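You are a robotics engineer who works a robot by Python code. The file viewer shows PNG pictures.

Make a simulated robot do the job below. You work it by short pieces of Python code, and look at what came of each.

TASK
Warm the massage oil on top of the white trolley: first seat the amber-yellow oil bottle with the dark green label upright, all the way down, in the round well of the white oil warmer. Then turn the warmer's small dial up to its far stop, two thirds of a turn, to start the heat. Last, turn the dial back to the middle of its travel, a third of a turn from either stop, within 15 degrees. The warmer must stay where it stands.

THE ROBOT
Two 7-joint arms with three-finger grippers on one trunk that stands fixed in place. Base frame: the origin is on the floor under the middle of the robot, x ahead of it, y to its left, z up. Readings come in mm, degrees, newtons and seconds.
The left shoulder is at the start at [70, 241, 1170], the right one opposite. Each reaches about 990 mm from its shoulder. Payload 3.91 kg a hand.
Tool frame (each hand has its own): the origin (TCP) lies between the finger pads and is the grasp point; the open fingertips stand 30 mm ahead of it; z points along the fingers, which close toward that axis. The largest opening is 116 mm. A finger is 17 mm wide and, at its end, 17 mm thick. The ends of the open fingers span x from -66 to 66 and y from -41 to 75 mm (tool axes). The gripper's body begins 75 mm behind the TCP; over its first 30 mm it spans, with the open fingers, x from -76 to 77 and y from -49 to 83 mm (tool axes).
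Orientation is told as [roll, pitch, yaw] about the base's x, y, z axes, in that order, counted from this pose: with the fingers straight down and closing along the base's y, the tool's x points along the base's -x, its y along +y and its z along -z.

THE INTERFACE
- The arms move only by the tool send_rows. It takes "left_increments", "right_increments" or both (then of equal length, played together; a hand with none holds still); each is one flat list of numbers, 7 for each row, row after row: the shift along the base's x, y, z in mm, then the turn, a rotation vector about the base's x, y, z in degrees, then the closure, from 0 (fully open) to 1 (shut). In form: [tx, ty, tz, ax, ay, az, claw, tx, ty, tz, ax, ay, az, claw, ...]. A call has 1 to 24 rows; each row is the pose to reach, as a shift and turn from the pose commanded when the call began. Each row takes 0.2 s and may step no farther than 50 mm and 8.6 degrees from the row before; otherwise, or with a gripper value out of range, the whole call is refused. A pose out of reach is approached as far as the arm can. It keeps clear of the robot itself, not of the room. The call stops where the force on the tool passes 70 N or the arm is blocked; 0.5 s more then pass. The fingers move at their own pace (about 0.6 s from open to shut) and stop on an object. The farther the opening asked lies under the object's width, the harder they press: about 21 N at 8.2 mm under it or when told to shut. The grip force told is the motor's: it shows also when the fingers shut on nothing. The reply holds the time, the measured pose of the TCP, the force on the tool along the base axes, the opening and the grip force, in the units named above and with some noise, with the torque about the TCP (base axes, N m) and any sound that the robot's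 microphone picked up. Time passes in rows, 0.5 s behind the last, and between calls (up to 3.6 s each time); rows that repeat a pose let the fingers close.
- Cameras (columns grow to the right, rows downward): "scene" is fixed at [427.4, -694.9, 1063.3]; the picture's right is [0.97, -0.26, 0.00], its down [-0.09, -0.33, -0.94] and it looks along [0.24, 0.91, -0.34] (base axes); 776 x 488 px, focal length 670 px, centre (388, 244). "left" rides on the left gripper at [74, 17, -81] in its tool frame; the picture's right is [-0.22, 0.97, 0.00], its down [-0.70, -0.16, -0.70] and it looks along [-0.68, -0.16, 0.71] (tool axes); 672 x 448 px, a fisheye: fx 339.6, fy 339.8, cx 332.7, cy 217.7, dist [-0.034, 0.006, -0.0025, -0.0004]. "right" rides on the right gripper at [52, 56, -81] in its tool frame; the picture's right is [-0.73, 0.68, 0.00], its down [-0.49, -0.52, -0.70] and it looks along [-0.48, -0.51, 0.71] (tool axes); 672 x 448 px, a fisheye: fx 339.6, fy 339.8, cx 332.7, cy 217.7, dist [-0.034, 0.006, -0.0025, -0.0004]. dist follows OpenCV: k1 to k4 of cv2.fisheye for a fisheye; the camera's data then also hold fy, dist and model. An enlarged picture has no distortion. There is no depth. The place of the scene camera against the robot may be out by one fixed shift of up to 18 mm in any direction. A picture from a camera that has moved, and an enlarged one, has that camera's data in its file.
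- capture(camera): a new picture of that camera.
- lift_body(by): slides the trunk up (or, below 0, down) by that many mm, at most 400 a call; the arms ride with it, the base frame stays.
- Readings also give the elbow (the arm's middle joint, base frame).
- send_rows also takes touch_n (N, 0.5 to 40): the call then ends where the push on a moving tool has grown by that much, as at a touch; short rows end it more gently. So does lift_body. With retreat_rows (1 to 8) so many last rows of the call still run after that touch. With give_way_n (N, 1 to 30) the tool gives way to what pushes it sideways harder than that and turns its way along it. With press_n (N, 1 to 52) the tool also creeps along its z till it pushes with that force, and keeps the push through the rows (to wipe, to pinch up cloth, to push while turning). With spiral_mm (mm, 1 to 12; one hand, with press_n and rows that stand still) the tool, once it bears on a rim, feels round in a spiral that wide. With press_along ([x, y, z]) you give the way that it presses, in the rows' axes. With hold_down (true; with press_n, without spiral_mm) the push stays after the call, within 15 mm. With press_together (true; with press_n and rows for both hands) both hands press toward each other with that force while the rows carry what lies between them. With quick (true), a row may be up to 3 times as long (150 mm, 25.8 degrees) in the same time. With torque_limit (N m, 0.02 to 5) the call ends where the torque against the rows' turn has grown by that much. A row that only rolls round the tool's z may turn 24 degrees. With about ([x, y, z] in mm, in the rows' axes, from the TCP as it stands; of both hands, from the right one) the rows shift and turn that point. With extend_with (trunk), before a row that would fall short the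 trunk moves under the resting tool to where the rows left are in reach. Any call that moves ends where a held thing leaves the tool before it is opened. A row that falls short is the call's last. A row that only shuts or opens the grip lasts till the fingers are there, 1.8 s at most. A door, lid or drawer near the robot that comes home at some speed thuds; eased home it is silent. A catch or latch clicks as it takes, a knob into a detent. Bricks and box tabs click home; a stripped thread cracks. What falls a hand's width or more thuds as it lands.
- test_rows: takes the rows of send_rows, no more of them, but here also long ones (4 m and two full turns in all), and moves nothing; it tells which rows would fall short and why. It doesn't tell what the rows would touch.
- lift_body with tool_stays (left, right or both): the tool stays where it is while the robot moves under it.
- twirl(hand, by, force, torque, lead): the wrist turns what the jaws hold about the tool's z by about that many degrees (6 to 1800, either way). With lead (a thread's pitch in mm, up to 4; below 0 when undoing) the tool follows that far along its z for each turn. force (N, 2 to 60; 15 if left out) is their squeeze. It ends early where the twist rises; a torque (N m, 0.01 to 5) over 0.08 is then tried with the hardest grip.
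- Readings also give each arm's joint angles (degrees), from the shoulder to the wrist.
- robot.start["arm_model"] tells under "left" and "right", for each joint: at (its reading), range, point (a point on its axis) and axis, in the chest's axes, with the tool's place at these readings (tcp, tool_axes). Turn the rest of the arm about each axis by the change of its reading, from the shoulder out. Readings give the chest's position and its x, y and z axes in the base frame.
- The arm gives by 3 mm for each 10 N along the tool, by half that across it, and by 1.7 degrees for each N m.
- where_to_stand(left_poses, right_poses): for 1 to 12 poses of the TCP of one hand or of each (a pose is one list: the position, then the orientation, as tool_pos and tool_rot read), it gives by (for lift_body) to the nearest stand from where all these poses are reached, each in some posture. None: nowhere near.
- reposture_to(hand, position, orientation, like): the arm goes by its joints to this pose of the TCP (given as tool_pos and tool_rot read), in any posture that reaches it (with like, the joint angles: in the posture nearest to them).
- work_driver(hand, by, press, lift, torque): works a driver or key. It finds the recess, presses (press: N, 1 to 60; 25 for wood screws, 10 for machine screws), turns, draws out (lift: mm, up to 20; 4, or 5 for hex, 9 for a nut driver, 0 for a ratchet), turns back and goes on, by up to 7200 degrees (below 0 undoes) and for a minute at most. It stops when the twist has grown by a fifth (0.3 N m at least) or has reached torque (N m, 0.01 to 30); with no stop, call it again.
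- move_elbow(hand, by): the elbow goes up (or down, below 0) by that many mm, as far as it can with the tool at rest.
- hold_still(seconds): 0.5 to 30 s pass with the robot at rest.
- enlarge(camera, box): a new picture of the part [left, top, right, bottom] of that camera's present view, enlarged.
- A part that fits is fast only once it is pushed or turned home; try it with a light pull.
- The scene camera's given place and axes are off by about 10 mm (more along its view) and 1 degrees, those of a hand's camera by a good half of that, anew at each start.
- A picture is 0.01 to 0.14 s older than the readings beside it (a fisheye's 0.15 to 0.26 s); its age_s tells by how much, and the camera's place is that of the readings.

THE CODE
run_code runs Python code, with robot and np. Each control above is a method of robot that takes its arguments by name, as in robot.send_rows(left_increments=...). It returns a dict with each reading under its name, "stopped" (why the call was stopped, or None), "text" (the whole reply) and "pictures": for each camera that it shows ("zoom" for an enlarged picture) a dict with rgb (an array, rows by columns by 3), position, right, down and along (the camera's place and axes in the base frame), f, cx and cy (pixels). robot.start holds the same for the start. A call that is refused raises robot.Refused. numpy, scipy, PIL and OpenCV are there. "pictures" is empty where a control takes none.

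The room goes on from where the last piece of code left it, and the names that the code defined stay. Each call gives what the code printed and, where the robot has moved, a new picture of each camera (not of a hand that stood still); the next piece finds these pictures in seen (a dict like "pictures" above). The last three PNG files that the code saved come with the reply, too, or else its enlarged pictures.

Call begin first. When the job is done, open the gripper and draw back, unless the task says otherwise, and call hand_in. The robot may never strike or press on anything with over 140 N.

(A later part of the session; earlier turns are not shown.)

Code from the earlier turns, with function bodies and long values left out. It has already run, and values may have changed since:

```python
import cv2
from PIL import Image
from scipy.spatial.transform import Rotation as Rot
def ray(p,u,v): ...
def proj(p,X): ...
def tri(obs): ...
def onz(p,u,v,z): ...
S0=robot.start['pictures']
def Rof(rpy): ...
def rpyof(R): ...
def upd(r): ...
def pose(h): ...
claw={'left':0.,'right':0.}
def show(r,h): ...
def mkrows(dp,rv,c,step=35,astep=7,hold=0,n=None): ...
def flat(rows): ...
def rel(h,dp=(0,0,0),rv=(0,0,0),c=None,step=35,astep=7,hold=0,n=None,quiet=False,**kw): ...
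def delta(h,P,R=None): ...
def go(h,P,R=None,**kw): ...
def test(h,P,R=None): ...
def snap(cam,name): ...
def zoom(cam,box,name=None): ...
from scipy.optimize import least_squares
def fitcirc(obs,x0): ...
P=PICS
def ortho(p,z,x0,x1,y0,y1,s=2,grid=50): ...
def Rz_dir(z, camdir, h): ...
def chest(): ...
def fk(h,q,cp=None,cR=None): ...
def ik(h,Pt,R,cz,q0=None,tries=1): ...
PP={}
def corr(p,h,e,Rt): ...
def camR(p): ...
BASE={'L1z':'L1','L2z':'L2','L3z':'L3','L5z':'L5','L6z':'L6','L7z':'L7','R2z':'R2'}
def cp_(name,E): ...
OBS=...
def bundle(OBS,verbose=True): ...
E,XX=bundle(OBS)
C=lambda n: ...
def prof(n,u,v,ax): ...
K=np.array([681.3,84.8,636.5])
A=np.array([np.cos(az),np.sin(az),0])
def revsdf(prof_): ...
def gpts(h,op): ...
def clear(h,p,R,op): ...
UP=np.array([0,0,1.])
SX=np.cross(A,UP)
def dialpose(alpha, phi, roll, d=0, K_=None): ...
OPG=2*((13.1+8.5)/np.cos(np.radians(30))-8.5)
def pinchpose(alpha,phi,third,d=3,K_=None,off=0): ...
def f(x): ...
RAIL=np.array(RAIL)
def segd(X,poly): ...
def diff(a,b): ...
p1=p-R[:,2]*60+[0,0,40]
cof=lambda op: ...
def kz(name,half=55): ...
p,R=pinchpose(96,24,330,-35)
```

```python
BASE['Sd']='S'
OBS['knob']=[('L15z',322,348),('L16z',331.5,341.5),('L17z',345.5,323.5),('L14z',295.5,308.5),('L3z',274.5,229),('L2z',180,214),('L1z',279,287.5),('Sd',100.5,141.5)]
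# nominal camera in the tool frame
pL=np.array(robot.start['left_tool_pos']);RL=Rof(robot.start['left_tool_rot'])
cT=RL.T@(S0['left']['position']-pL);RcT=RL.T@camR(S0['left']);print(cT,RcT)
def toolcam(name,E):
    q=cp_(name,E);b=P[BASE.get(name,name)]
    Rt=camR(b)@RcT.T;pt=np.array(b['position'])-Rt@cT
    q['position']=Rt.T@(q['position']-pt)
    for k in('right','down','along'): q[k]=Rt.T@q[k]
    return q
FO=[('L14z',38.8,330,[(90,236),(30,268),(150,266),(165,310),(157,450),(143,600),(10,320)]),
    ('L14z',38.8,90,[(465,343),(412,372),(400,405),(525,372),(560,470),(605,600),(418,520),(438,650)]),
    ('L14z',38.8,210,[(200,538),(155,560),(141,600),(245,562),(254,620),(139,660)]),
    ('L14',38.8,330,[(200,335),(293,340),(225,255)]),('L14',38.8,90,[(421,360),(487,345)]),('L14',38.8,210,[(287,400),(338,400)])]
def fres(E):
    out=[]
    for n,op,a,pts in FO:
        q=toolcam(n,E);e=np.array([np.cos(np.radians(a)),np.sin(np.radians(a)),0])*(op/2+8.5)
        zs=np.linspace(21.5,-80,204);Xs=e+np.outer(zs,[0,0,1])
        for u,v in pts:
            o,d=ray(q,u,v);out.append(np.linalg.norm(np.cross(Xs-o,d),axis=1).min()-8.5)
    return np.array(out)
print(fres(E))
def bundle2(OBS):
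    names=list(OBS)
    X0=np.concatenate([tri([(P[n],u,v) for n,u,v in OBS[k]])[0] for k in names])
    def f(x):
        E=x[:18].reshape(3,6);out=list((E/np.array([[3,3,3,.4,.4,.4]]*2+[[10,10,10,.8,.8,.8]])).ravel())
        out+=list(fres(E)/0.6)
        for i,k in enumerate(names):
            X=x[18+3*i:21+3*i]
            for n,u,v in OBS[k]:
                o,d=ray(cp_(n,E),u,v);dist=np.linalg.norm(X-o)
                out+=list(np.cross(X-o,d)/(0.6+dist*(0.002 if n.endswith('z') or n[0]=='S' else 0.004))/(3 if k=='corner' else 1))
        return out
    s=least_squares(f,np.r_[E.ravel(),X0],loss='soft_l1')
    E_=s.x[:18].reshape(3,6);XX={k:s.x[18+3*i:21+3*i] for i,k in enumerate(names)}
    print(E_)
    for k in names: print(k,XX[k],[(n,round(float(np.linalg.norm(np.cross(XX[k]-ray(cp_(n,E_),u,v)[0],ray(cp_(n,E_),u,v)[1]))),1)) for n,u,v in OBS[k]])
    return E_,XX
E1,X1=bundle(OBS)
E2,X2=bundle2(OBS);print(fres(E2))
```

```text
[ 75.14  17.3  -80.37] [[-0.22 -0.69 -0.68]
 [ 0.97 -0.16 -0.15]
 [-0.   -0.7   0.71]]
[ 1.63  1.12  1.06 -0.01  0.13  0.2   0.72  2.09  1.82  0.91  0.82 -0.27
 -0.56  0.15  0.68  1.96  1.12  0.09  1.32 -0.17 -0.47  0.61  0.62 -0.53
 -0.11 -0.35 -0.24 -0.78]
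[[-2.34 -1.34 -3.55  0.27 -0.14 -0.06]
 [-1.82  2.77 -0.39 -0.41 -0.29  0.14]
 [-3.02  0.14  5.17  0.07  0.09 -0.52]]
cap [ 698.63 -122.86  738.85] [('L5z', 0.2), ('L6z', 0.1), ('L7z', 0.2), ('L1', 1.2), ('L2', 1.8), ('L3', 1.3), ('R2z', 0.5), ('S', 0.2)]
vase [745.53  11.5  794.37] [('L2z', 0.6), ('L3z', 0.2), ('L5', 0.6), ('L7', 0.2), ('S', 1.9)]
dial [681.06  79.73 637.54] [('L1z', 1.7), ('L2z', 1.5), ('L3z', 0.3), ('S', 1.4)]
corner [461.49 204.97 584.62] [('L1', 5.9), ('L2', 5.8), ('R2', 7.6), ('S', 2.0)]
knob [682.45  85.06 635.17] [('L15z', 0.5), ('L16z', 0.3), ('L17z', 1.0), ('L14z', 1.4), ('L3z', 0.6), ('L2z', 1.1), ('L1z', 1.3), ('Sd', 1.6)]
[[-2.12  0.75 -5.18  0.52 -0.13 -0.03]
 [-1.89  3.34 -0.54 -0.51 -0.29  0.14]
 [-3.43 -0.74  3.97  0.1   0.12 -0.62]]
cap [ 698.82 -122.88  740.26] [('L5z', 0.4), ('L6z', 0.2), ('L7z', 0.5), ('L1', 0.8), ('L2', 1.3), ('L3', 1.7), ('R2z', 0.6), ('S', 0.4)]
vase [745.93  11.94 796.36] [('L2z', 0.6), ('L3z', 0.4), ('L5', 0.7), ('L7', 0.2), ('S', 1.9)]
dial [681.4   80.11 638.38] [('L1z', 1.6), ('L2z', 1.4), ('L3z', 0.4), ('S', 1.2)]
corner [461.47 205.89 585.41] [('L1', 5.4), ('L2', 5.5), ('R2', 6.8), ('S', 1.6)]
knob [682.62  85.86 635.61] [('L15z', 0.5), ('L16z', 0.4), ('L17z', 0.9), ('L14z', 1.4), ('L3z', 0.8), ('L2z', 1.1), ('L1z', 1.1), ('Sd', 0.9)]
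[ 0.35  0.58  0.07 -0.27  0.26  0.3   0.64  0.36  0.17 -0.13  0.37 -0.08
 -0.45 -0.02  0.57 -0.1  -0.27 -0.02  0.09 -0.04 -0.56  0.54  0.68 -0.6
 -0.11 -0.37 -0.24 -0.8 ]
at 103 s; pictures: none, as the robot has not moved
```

```python
E=(E1+E2)/2
K=np.array([682.5,85.4,635.4]);ALPHA=96;D=-2.5
def avgpose(h,n=4):
    ps=[];Rs=[]
    for i in range(n):
        r=upd(robot.hold_still(seconds=0.5));p,R=pose(h);ps.append(p);Rs.append(R)
    print('pos sd',np.std(ps,0))
    return np.mean(ps,0),Rot.from_matrix(np.array(Rs)).mean().as_matrix()
cmd=list(avgpose('left'))
def send(poses,c=None,quiet=False,**kw):
    if c is not None: claw['left']=c
    rows=[list(p-cmd[0])+list(np.degrees(Rot.from_matrix(R@cmd[1].T).as_rotvec()))+[claw['left']] for p,R in poses]
    r=upd(robot.send_rows(left_increments=flat(rows),**kw))
    if r['stopped'] or 'out of reach' in r['text']:
        cmd[:]=pose('left');show(r,'left')
    else:
        cmd[:]=poses[-1]
        p,R=pose('left')
        if not quiet: print('err',p-cmd[0],np.degrees(Rot.from_matrix(R@cmd[1].T).as_rotvec()),'F',r['left_ft_force'],'M',r['left_moment'],'op',r['left_opening'],'gf',r['left_grasp_force'],[l for l in r['text'].split('\n') if not l.startswith(('left','right_','time_s','chest','trunk'))])
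    return r
pp=lambda phi,d=None:pinchpose(ALPHA,phi,330,D if d is None else d)
r=send([pp(24,d) for d in np.linspace(-33,-14,6)]+[pp(24,-14)]*3,touch_n=2)
kz('L18',70);
```

```text
pos sd [0. 0. 0.]
err [ 1.2   0.27 -0.29] [ 0.26 -0.08 -0.11] F [-0.1, 0.2, -0.4] M [-0.04, -0.02, -0.01] op 38.8 gf 0.1 []
at 107 s; pictures: scene, left, 144_zoom.png
```

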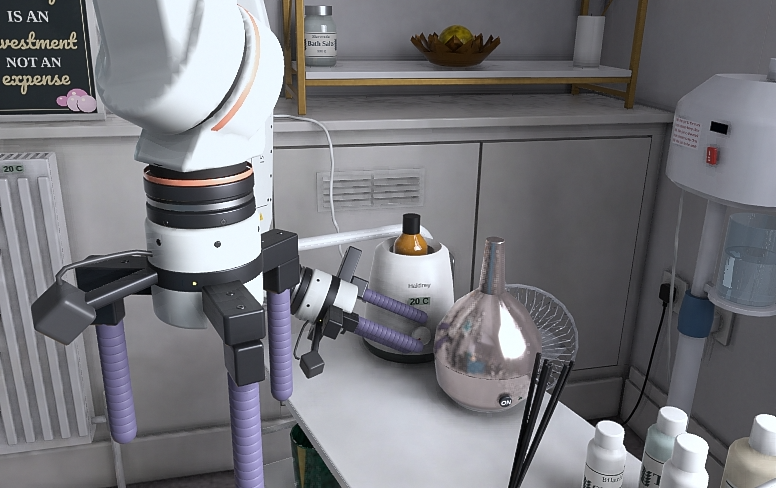

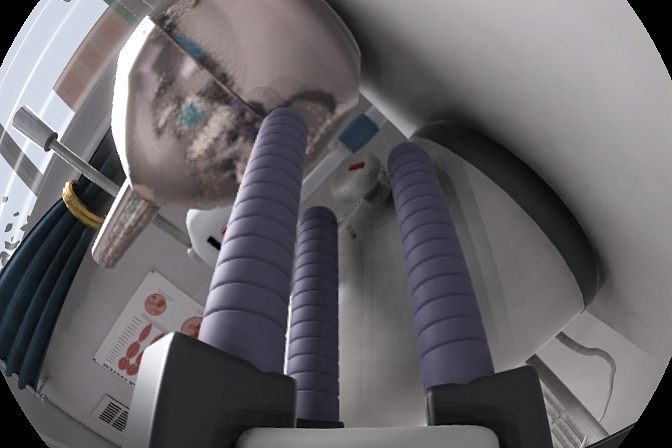

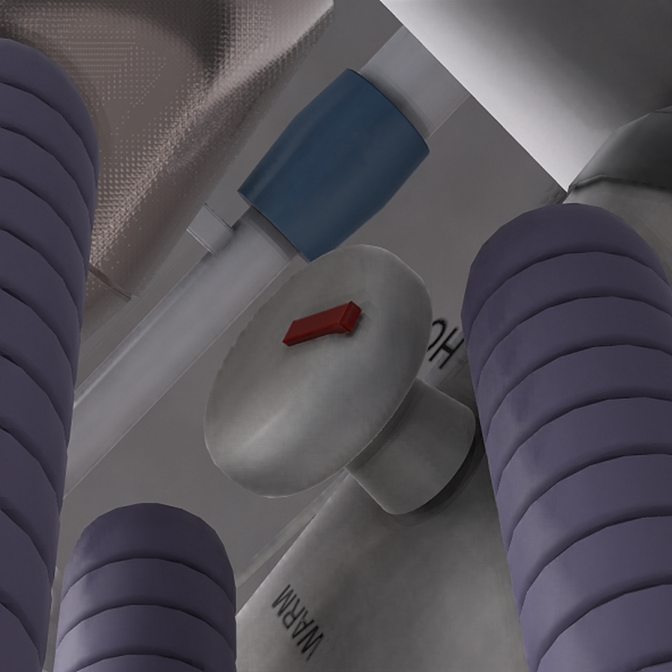

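```python
r=send([pp(24,d) for d in np.linspace(-13,D,8)]+[pp(24)]*3,touch_n=2)
z=kz('L19',70)
def overlay(name,Kc=None):
    Kc=K if Kc is None else Kc
    im=P[name]['rgb'].copy();q=C(name)
    th=np.linspace(0,2*np.pi,60)
    for xi,rr in((0,13.1),(4.7,8.5),(-4.7,8.5)):
        X=Kc+A*xi+rr*(np.outer(np.cos(th),SX)+np.outer(np.sin(th),UP))
        cv2.polylines(im,[np.round(proj(q,X)).astype(np.int32)],False,(0,255,0),1)
    return im
Image.fromarray(overlay('L19z')).save('a.png')
Image.fromarray(zoom('right',[425,280,495,350])['rgb']).save('b.png')
Image.fromarray(zoom('scene',[370,295,470,375])['rgb']).save('c.png')
```

```text
err [ 0.91  0.73 -0.24] [ 0.26 -0.08 -0.11] F [0.3, -0.2, 0.0] M [0.01, 0.0, 0.01] op 38.8 gf 0.0 []
at 110 s; pictures: scene, left, a.png, b.png, c.png
```

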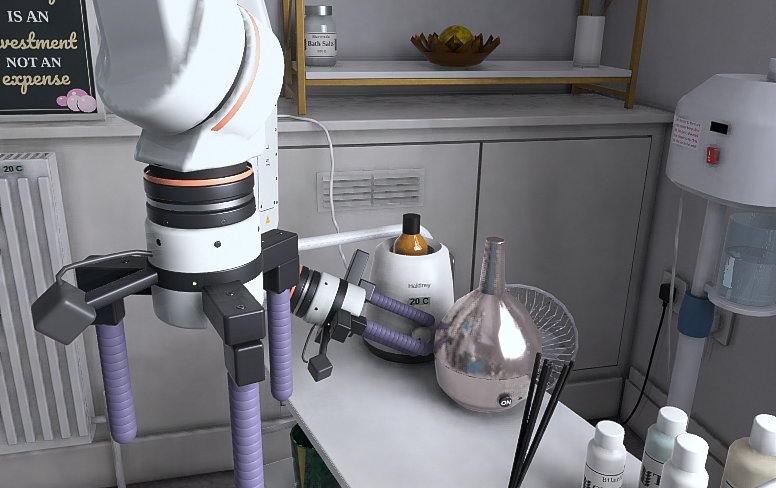

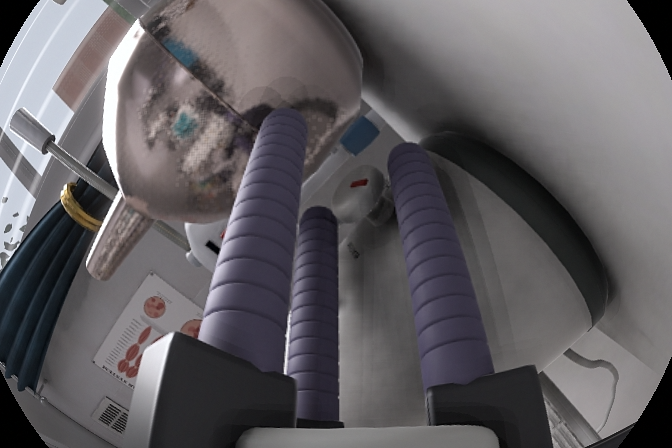

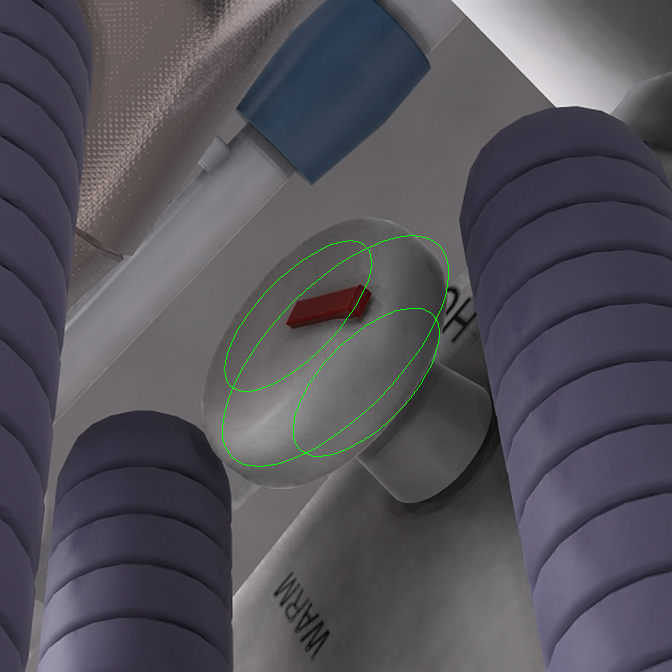

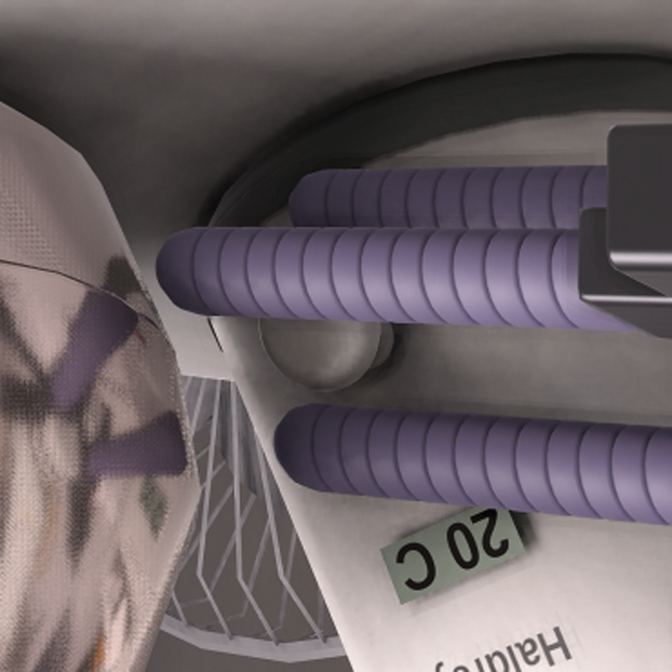

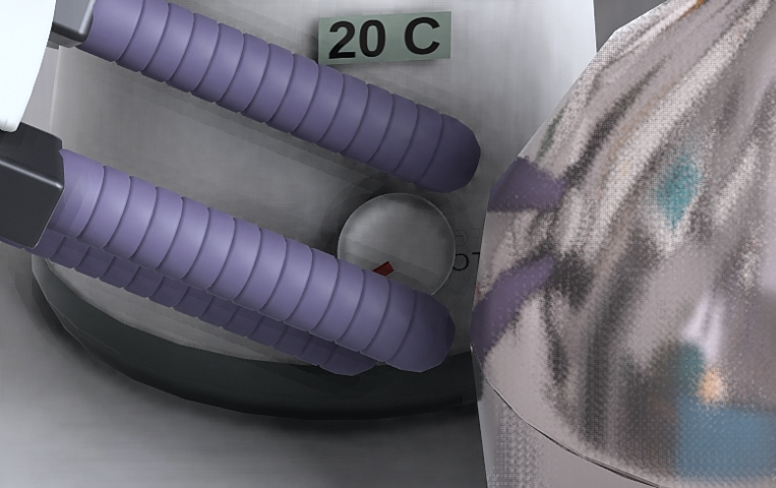

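```python
o3=np.array([np.cos(np.radians(330)),np.sin(np.radians(330)),0]);l3=np.cross([0,0,1],o3)
def knobtool(name,u,v,E_):
    o,d=ray(toolcam(name,E_),u,v);X=o-d*(o@l3)/(d@l3)
    return np.array([X@o3,X[2]]), d@o3/(d@l3), d[2]/(d@l3)
for E_ in(E1,E,E2): print(knobtool('L19z',324,353,E_))
print('wanted',-(OPG/2+8.5)/2,21.5-D)
p,R=pose('left');print('by readings',(R.T@(K-p))@o3,(R.T@(K-p))@l3,(R.T@(K-p))[2])
```

```text
(array([-12.  ,  23.86]), np.float64(1.3643437885439675), np.float64(-1.9897947530194438))
(array([-12.21,  22.97]), np.float64(1.3654431735333217), np.float64(-1.9992667066994407))
(array([-12.41,  22.08]), np.float64(1.36655283066072), np.float64(-2.0087985507689727))
wanted -12.470765814495916 24.0
by readings -11.574229469226669 0.19425522336099083 23.225190571917402
at 110 s; pictures: none, as the robot has not moved
```

```python
cmd[0]=cmd[0]+1.1*cmd[1][:,2];D=-2.0
r=send([pp(23)]*2)
r=send([pp(23)]*5,c=cof(30))
kz('L20',70)
r=send([pp(f) for f in(25,27,29,31,33,35,35,35,35)],torque_limit=0.2)
kz('L21',70)
Image.fromarray(np.hstack([P['L20z']['rgb'],P['L21z']['rgb']])).save('a.png')
Image.fromarray(zoom('scene',[370,295,470,375])['rgb']).save('c.png')
```

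```text
err [ 0.33  0.71 -0.04] [ 0.04 -0.04 -0.18] F [-0.5, -0.3, -0.1] M [0.0, 0.01, 0.03] op 38.8 gf 0.0 []
err [ 0.23  0.61 -0.04] [0.21 0.09 0.01] F [0.5, 0.7, -0.7] M [0.02, 0.01, -0.04] op 31.7 gf 4.0 []
err [0.44 1.04 1.05] [ 0.06  0.02 -0.14] F [0.8, -0.3, -0.2] M [0.08, 0.02, -0.05] op 31.7 gf 4.2 []
at 114 s; pictures: scene, left, a.png, c.png
```

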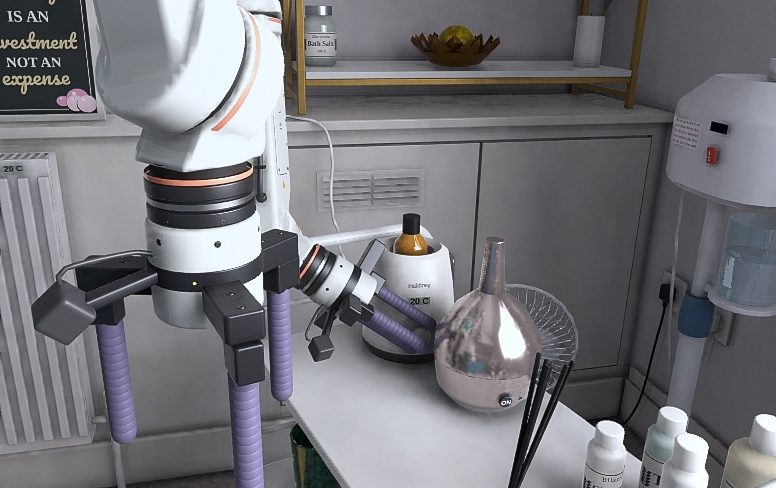

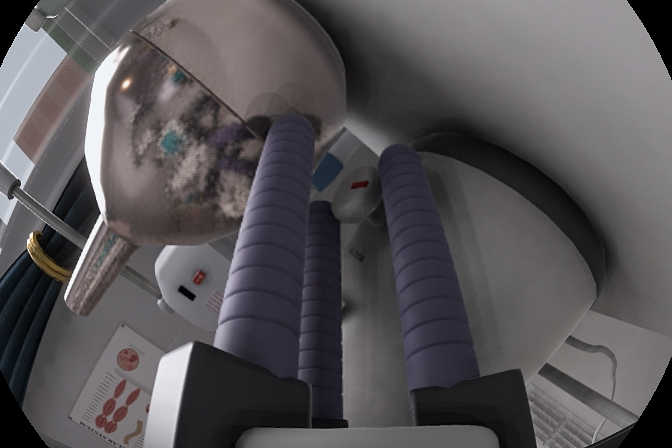

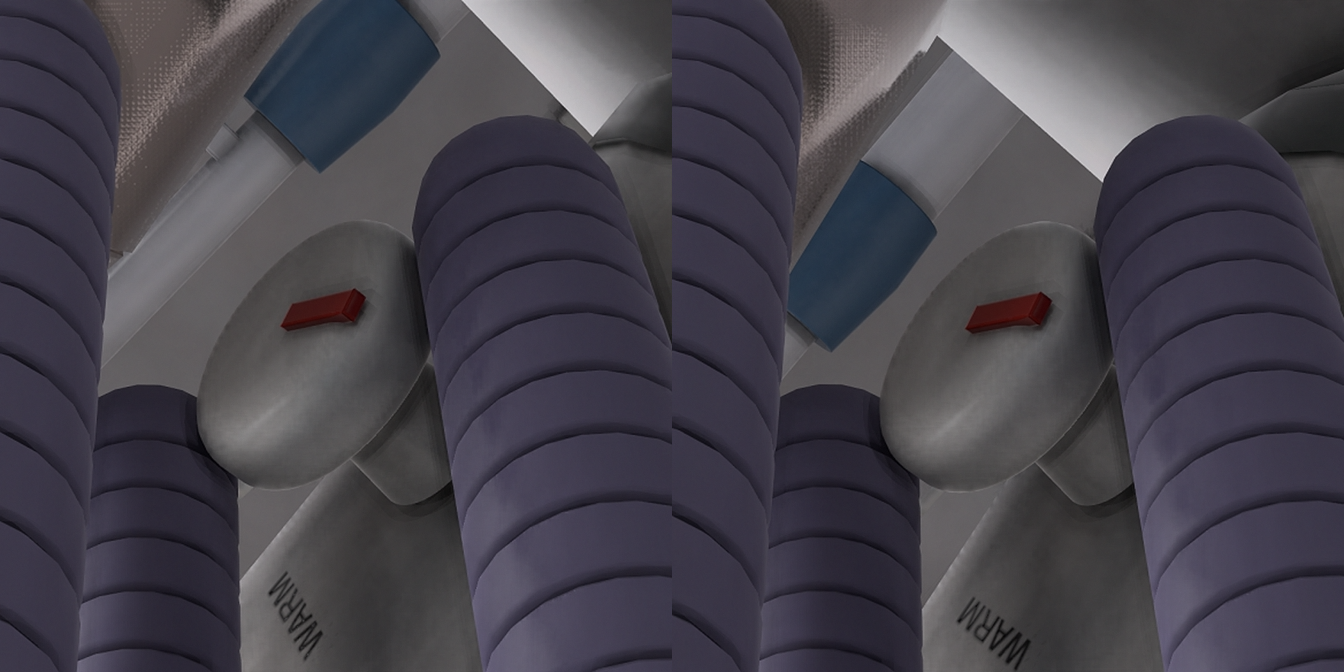

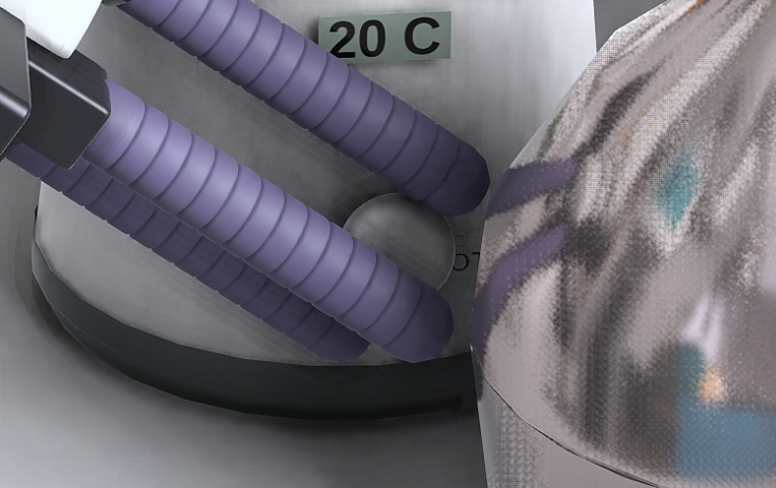

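```python
def pointer(name):
    q=C(name);im=P[name]['rgb'].astype(float)
    m=(im[...,0]>1.7*im[...,1])&(im[...,0]>1.7*im[...,2])&(im[...,0]>45)
    vs,us=np.nonzero(m)
    if len(us)<10: return None
    d=np.outer((us-q['cx'])/q['f'],q['right'])+np.outer((vs-q['cy'])/q['f'],q['down'])+q['along']
    F=K+A*5.3;o=q['position'];X=o+d*(((F-o)@A)/(d@A))[:,None]-F
    xy=np.c_[-X@SX,X@UP];xy=xy[np.hypot(*xy.T)<17]
    if len(xy)<10: return None
    c=xy.mean(0);w,v=np.linalg.eigh(np.cov(xy.T));a=v[:,1]*np.sign(v[:,1]@c)
    return dict(cen=round(float(np.degrees(np.arctan2(c[0],c[1]))),1),axis=round(float(np.degrees(np.arctan2(a[0],a[1]))),1),r=round(float(np.hypot(*c)),1),n=len(xy))
for n in('Sd','L15z','L17z','L20z','L21z'): print(n,pointer(n))
r=send([pp(f) for f in np.arange(37.5,56,2.5)]+[pp(57)]*4,torque_limit=0.2)
kz('L22',70);print(pointer('L22z'))
Image.fromarray(P['L22z']['rgb']).save('a.png')
Image.fromarray(zoom('right',[425,280,495,350])['rgb']).save('b.png')
Image.fromarray(zoom('scene',[370,295,470,375])['rgb']).save('c.png')
```

```text
Sd {'cen': -114.4, 'axis': -120.0, 'r': 8.4, 'n': 176}
L15z {'cen': -133.2, 'axis': -118.4, 'r': 6.5, 'n': 1886}
L17z {'cen': -134.5, 'axis': -117.0, 'r': 6.0, 'n': 2085}
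L20z {'cen': -115.8, 'axis': -118.4, 'r': 5.6, 'n': 1795}
L21z {'cen': -101.0, 'axis': -105.2, 'r': 7.8, 'n': 1846}
err [ 0.9  -0.14 -0.29] [ 0.21 -0.36  0.12] F [-1.8, -0.4, -3.5] M [-0.05, -0.08, 0.1] op 31.7 gf 3.9 []
{'cen': -74.8, 'axis': -82.7, 'r': 10.5, 'n': 2067}
at 117 s; pictures: scene, left, a.png, b.png, c.png
```

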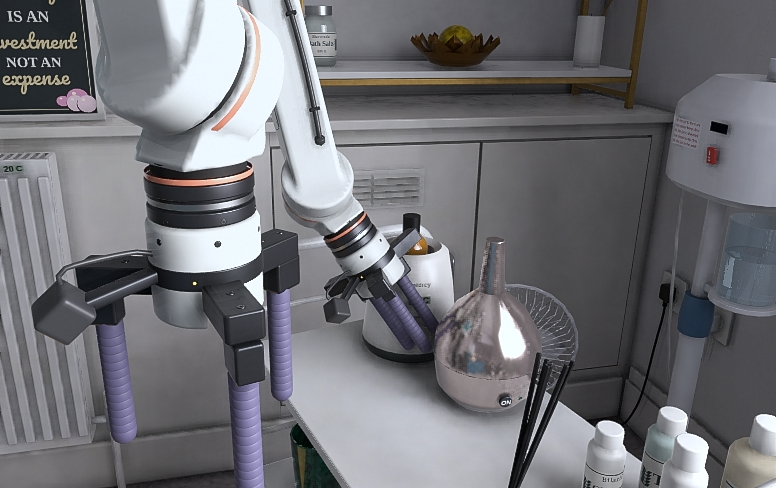

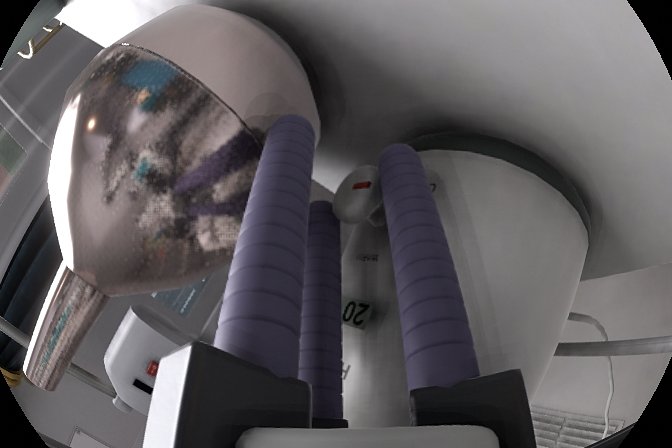

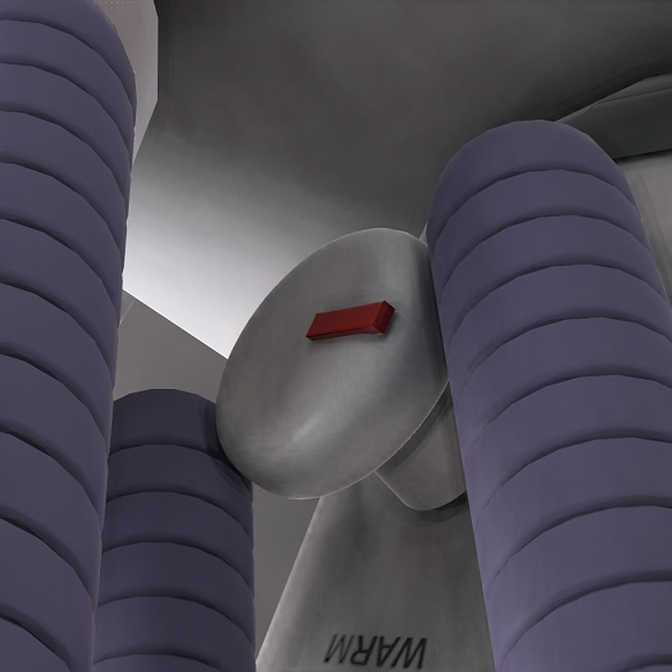

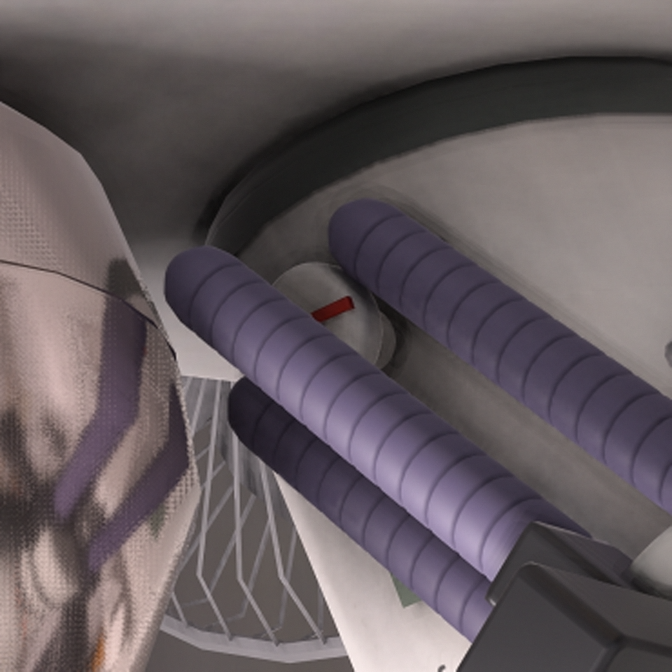

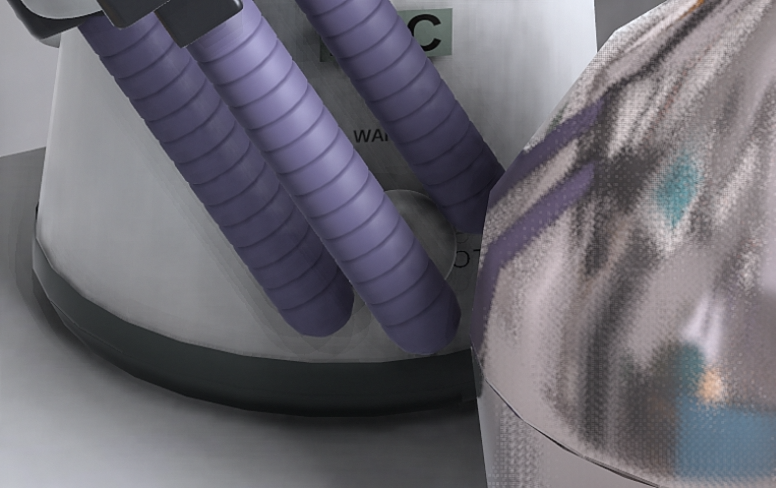

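```python
OFF1=np.array([-0.7,0,-1.3]);OFF0=np.zeros(3)
def pp(phi,d=None):
    p,R=pinchpose(ALPHA,phi,330,D if d is None else d)
    w=(phi-23)/34;return p+OFF0*(1-w)+OFF1*w,R
def arc(a,b,step,hold=3):
    n=max(1,int(np.ceil(abs(b-a)/step)));return [pp(f) for f in np.linspace(a,b,n+1)[1:]]+[pp(b)]*hold
def shift(name):
    a=cv2.cvtColor(P['Sv2']['rgb'],cv2.COLOR_RGB2GRAY);b=cv2.cvtColor(P[name]['rgb'],cv2.COLOR_RGB2GRAY);out={}
    for k,(x0,y0,x1,y1) in dict(label=(160,138,222,158),base=(48,270,150,338),top=(140,0,280,80),ON=(380,410,445,450),neck=(345,20,410,60)).items():
        t=a[y0:y1,x0:x1];m=12;Y0=max(0,y0-m);res=cv2.matchTemplate(b[Y0:y1+m,x0-m:x1+m],t,cv2.TM_CCOEFF_NORMED)
        _,mx,_,l=cv2.minMaxLoc(res);out[k]=(l[0]-m,l[1]+Y0-y0,round(mx,2))
    return out
cnt=[0]
def look():
    cnt[0]+=1;n='Lk%d'%cnt[0];kz(n,70);s='Sk%d'%cnt[0];zoom('scene',[415,225,585,425],s);BASE[s]='S'
    print('L',pointer(n+'z'),'S',pointer(s),shift(s));return n+'z',s
phi=[57]
def release(): return send([pp(phi[0])]*4,c=cof(37.5))
def swing(to,**kw):
    r=send(arc(phi[0],to,kw.pop('step',3)),**kw);phi[0]=to;return r
def pinch(op=29.5): return send([pp(phi[0])]*5,c=cof(op))
r=send([pp(57)]*3)
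release();swing(22,step=4);look()
pinch();swing(40,step=2.5,torque_limit=0.2);swing(57,step=2.5,torque_limit=0.2);n,s=look()
Image.fromarray(P[n]['rgb']).save('a.png');Image.fromarray(P[s]['rgb']).save('b.png')
```

```text
err [ 1.1  -0.14  0.61] [ 0.29 -0.41  0.11] F [0.6, 0.9, 1.2] M [0.05, -0.05, 0.1] op 31.7 gf 3.2 []
err [ 0.3  -0.04  0.01] [0.4  0.11 0.21] F [-0.8, 0.3, -0.6] M [0.01, -0.06, 0.08] op 37.4 gf 0.1 []
err [-0.52 -0.11  0.12] [ 0.12 -0.12 -0.05] F [0.1, 0.5, 0.4] M [-0.02, 0.0, 0.01] op 37.4 gf 0.1 []
L {'cen': -77.3, 'axis': -88.4, 'r': 10.1, 'n': 1736} S {'cen': -80.9, 'axis': -85.1, 'r': 9.7, 'n': 52} {'label': (0, -1, 0.9), 'base': (2, 0, 0.85), 'top': (0, 0, 0.98), 'ON': (0, 0, 1.0), 'neck': (0, 0, 0.96)}
err [-0.82 -0.21  0.02] [ 0.12 -0.12 -0.05] F [-0.2, 0.5, 0.2] M [-0.02, -0.01, -0.01] op 31.1 gf 3.7 []
err [ 0.29 -0.84  0.59] [0.29 0.02 0.16] F [1.0, 0.2, 0.7] M [0.05, 0.01, 0.02] op 31.1 gf 4.2 []
err [1.   0.46 0.31] [ 0.04 -0.24 -0.28] F [1.4, -1.8, 3.5] M [0.01, -0.07, -0.02] op 30.9 gf 3.0 []
L {'cen': -54.4, 'axis': -53.6, 'r': 12.6, 'n': 1367} S None {'label': (-1, -1, 0.66), 'base': (-2, -2, 0.9), 'top': (0, 0, 0.86), 'ON': (0, 0, 1.0), 'neck': (0, 0, 0.86)}
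at 127 s; pictures: scene, a.png, b.png
```

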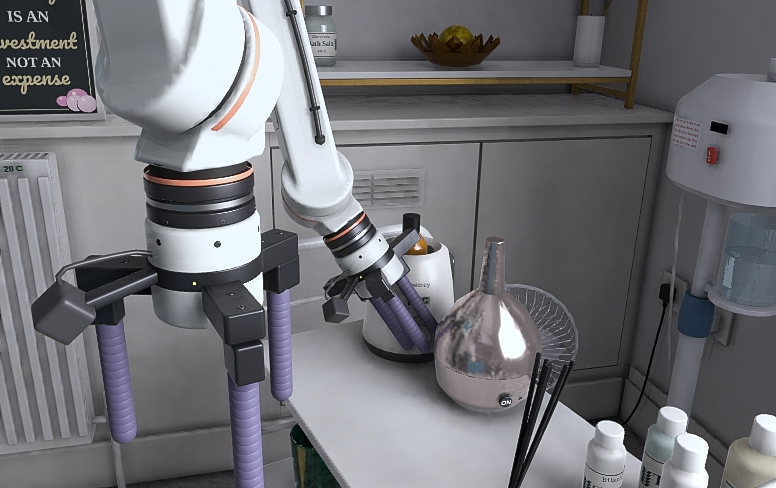

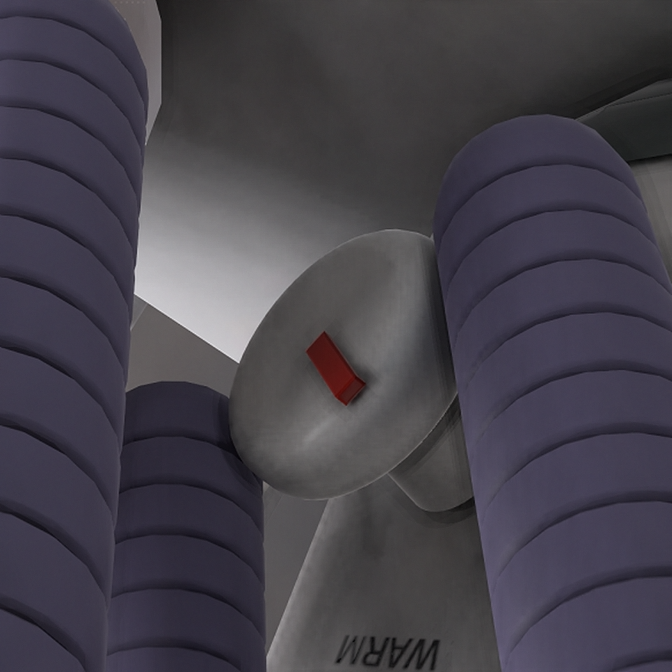

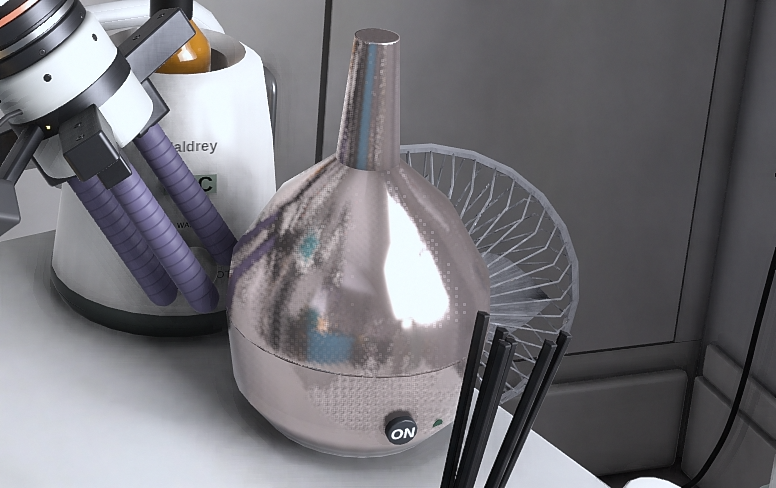

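```python
OFF1=np.array([-0.4,0,-0.7])
ims=[]
for i in range(2):
    release();swing(22,step=4);n,s=look();ims.append(P[n]['rgb'])
    pinch();swing(40,step=2.5,torque_limit=0.2);swing(57,step=2.5,torque_limit=0.2);n,s=look();ims.append(P[n]['rgb'])
Image.fromarray(np.vstack([np.hstack(ims[:2]),np.hstack(ims[2:])])).resize((1000,1000)).save('a.png');Image.fromarray(P[s]['rgb']).save('b.png')
```

```text
err [0.3  0.66 0.11] [ 0.1  -0.16 -0.06] F [-0.6, 0.5, 0.1] M [-0.02, -0.04, 0.05] op 37.0 gf 0.0 []
err [-0.31 -0.11  1.14] [ 0.15 -0.03 -0.11] F [-0.2, -0.5, 0.5] M [0.02, 0.01, 0.01] op 37.0 gf 0.1 []
L {'cen': -61.3, 'axis': -59.5, 'r': 12.2, 'n': 1653} S {'cen': -53.5, 'axis': -51.1, 'r': 10.4, 'n': 58} {'label': (-1, -1, 0.96), 'base': (1, -1, 0.86), 'top': (0, 0, 0.95), 'ON': (0, 0, 1.0), 'neck': (0, 0, 0.96)}
err [ 1.09 -1.31 -0.16] [ 0.31  0.09 -0.22] F [0.0, -0.2, -0.4] M [0.04, 0.0, -0.01] op 30.7 gf 3.3 []
err [0.54 1.66 0.39] [ 0.25 -0.06  0.03] F [0.1, -0.4, -0.5] M [0.03, 0.0, -0.02] op 30.5 gf 2.4 []
err [ 1.6  -0.24 -0.09] [ 0.13 -0.3   0.12] F [1.2, -0.4, 0.7] M [0.04, -0.02, 0.01] op 30.5 gf 3.0 []
L {'cen': -37.2, 'axis': -27.3, 'r': 12.6, 'n': 1443} S None {'label': (0, -2, 0.61), 'base': (0, -2, 0.91), 'top': (0, 0, 0.84), 'ON': (0, 0, 1.0), 'neck': (0, 0, 0.85)}
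err [1.5  0.16 0.41] [ 0.18 -0.22  0.24] F [-0.7, -0.1, 0.5] M [0.03, 0.03, 0.01] op 37.0 gf 0.0 []
err [ 0.69  1.09 -1.26] [-0.01 -0.16  0.11] F [-0.5, 0.4, 0.2] M [0.01, 0.0, 0.02] op 37.0 gf 0.1 []
L {'cen': -51.0, 'axis': -34.5, 'r': 12.7, 'n': 1457} S {'cen': -25.4, 'axis': -19.9, 'r': 10.1, 'n': 52} {'label': (0, -2, 0.89), 'base': (1, -2, 0.87), 'top': (0, 0, 0.92), 'ON': (0, 0, 0.99), 'neck': (0, 0, 0.96)}
err [ 1.29 -0.11 -0.76] [0.19 0.05 0.24] F [-0.7, -1.6, -0.7] M [0.02, 0.02, 0.01] op 30.0 gf 1.8 []
err [-0.16 -0.34 -0.21] [ 0.25 -0.06  0.23] F [-0.2, 0.1, 0.8] M [-0.04, 0.01, -0.03] op 29.6 gf 0.5 []
err [-1.1  -0.44 -0.59] [0.23 0.22 0.11] F [0.5, 1.0, -0.8] M [0.01, -0.01, -0.01] op 30.2 gf 1.6 []
L {'cen': -38.1, 'axis': -6.0, 'r': 13.3, 'n': 1542} S None {'label': (-3, -2, 0.64), 'base': (-3, -3, 0.91), 'top': (-1, 0, 0.83), 'ON': (0, 0, 1.0), 'neck': (0, 0, 0.86)}
at 148 s; pictures: scene, a.png, b.png
```

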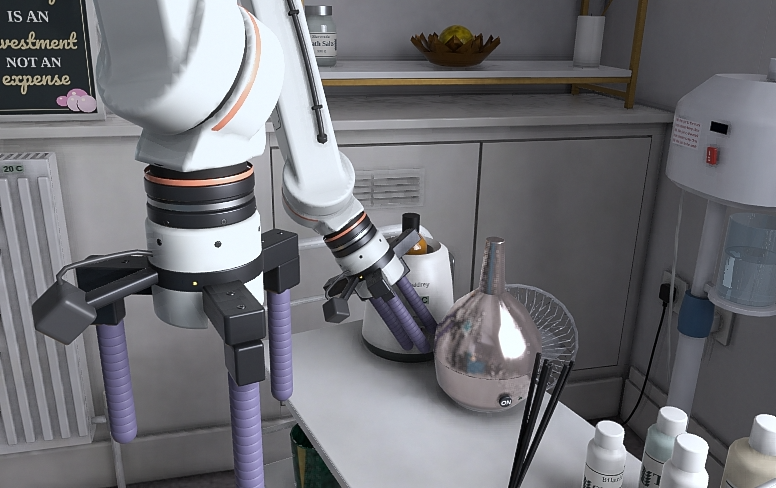

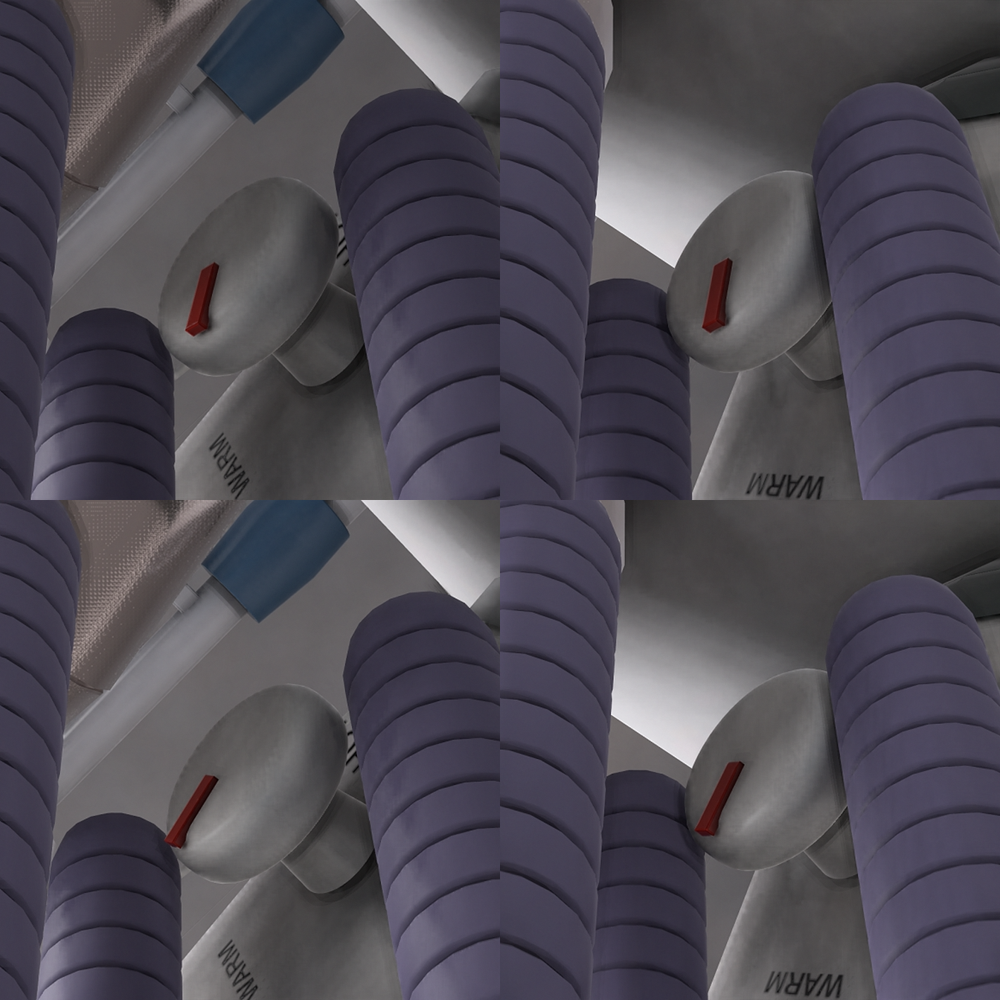

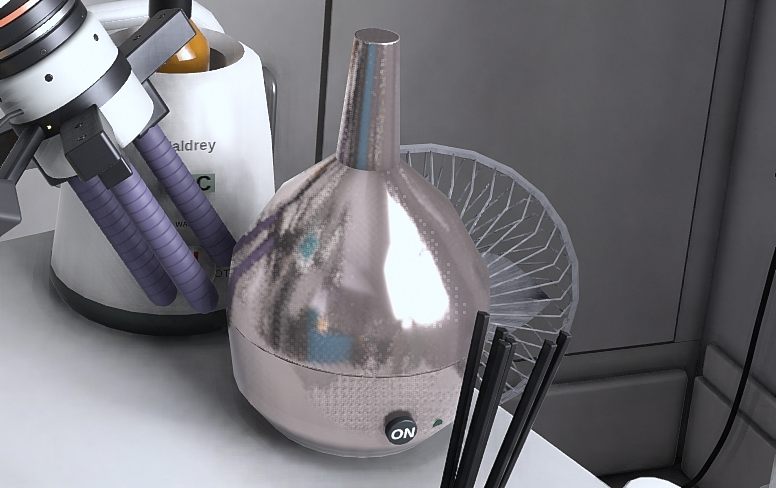

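```python
release();swing(22,step=4);n,s=look()
Image.fromarray(P[n]['rgb']).save('a.png')
Image.fromarray(zoom('scene',[370,295,470,375],'Sx')['rgb']).save('c.png');BASE['Sx']='S'
Image.fromarray(zoom('right',[425,280,495,350])['rgb']).save('b.png');print(n)
```

```text
err [0.8  1.36 1.11] [0.23 0.22 0.11] F [-1.0, -0.5, 1.0] M [0.02, -0.01, 0.0] op 37.0 gf 0.0 []
err [-0.11  1.29 -0.06] [0.22 0.13 0.28] F [0.0, -0.4, 0.1] M [-0.01, -0.03, -0.02] op 37.0 gf 0.0 []
L {'cen': -38.7, 'axis': -17.7, 'r': 12.0, 'n': 1493} S {'cen': -17.0, 'axis': 3.2, 'r': 10.3, 'n': 54} {'label': (-3, -2, 0.97), 'base': (0, -2, 0.86), 'top': (-1, 0, 0.91), 'ON': (0, 0, 0.99), 'neck': (0, 0, 0.96)}
Lk7z
at 152 s; pictures: scene, left, a.png, c.png, b.png
```

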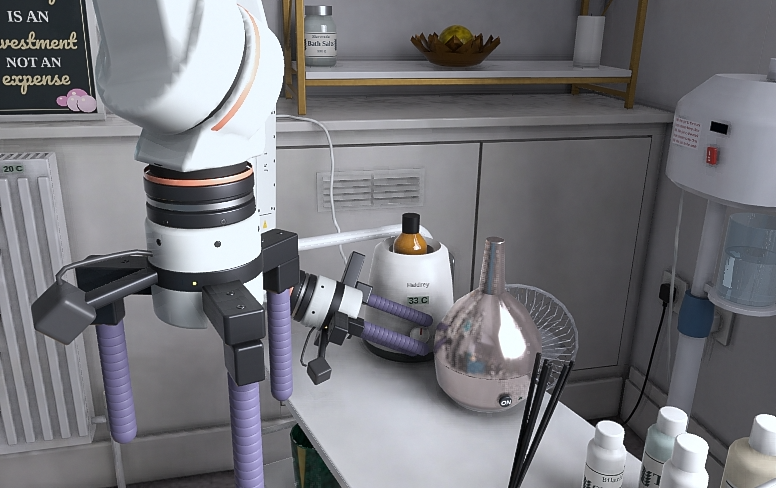

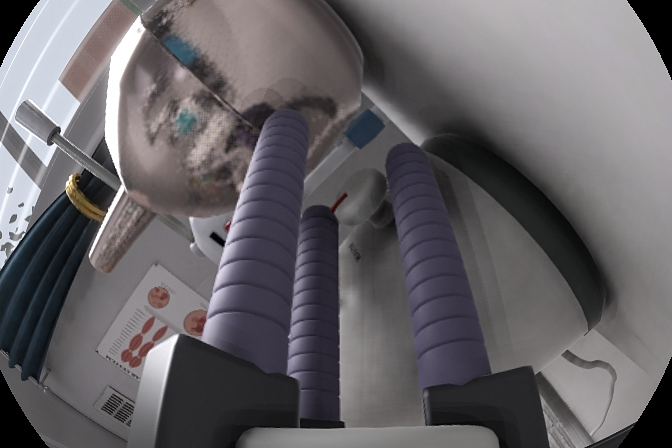

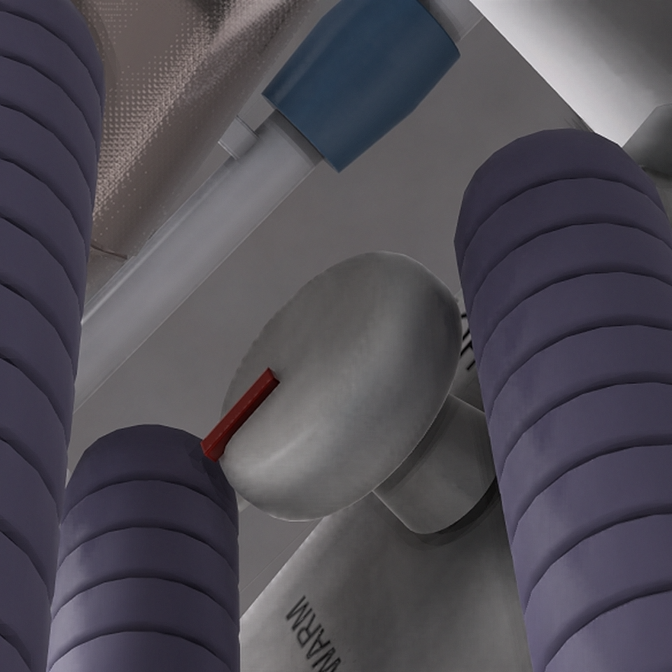

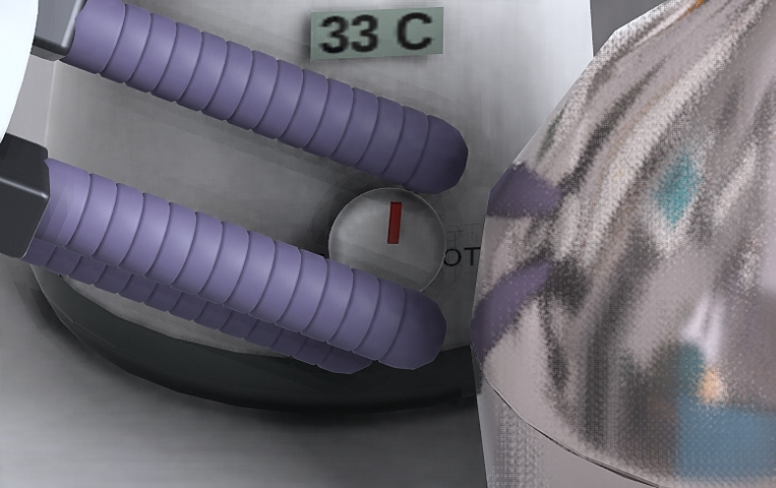

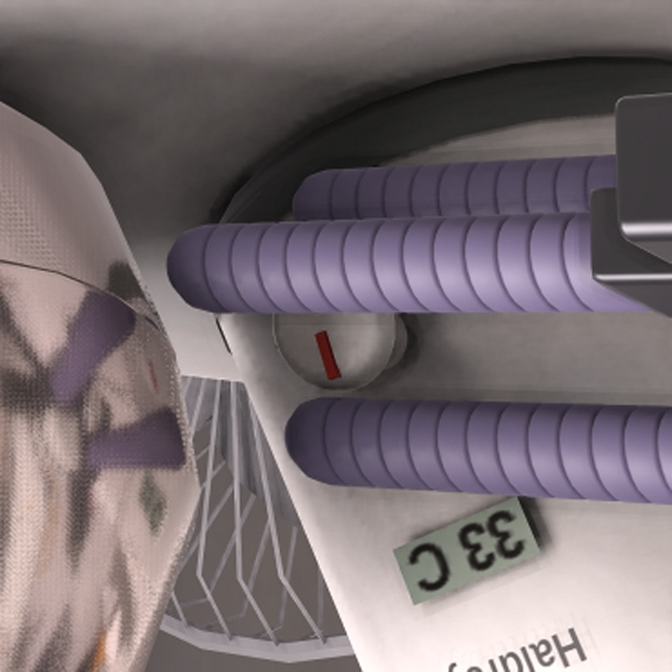

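```python
K0=K.copy()
dK=onz(C('Sx'),387.5,245,635.4)-onz(C('Sx'),396,250,635.4);print(dK)
print(knobtool('Lk7z',341,386,E))
K=K0+dK;WC=np.array([688.4,166.4])+dK[:2]
OFF0=-A*0.9;OFF1=OFF0+np.array([-0.4,0,-0.7])
print([clear('left',*pp(f),37.5).round(1) for f in(22,40,57)])
r=send([pp(22)]*3,touch_n=2)
n,s=look();a=P[n]['rgb']
pinch(29.3);swing(40,step=2.5,torque_limit=0.2);swing(57,step=2.5,torque_limit=0.2);n,s=look()
Image.fromarray(np.hstack([a,P[n]['rgb']])).save('a.png')
```

```text
[-1.13  2.73  0.  ]
(array([-13.93,  22.64]), np.float64(1.3981629157427156), np.float64(-1.9937167538637306))
[array([ 6.7, 23.2,  1.8]), array([ 5.8, 27.7,  3.1]), array([ 4.7, 32.9,  4.6])]
err [-0.07  1.67 -0.76] [0.26 0.22 0.32] F [-1.1, -0.4, 0.3] M [0.01, -0.01, 0.01] op 37.0 gf 0.0 []
L {'cen': -24.3, 'axis': -19.1, 'r': 10.6, 'n': 1405} S {'cen': -7.2, 'axis': 3.5, 'r': 8.5, 'n': 56} {'label': (-3, -2, 0.97), 'base': (0, -2, 0.84), 'top': (-1, 0, 0.91), 'ON': (0, 0, 0.99), 'neck': (0, 0, 0.95)}
err [ 0.03  1.87 -0.56] [0.26 0.22 0.32] F [0.9, 1.2, 0.7] M [0.01, -0.03, 0.0] op 31.9 gf 5.3 []
err [-0.11  0.43  0.29] [ 0.11 -0.31 -0.17] F [1.2, -0.6, 0.3] M [0.01, -0.02, -0.05] op 31.9 gf 5.4 []
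left t 158.5 pos [665.6, 82.1, 657.3] rot [-32.1, -11.8, 56.3] F [0.6, -0.4, 0.7] M [0.04, -0.09, 0.03] open 31.9 gf 5.4 
   q [105.4, -1.8, 15.6, 93.3, 11.5, 25.7, 29.1] elb [436.2, 220.5, 1208.2] stop stopped in row 9 (left hand): the torque grew by the amount asked; the commanded pose is now the measured one
   > left joints allow a turn about the tool's z of: [90.0, -280.0]
   > stopped in row 9 (left hand): the torque grew by the amount asked; the commanded pose is now the measured one
L {'cen': 39.8, 'axis': 20.0, 'r': 7.9, 'n': 1676} S {'cen': 24.1, 'axis': 31.2, 'r': 8.6, 'n': 13} {'label': (-3, -2, 0.58), 'base': (-4, -3, 0.89), 'top': (-1, 0, 0.8), 'ON': (0, 0, 0.99), 'neck': (0, 0, 0.88)}
at 159 s; pictures: scene, left, a.png
```

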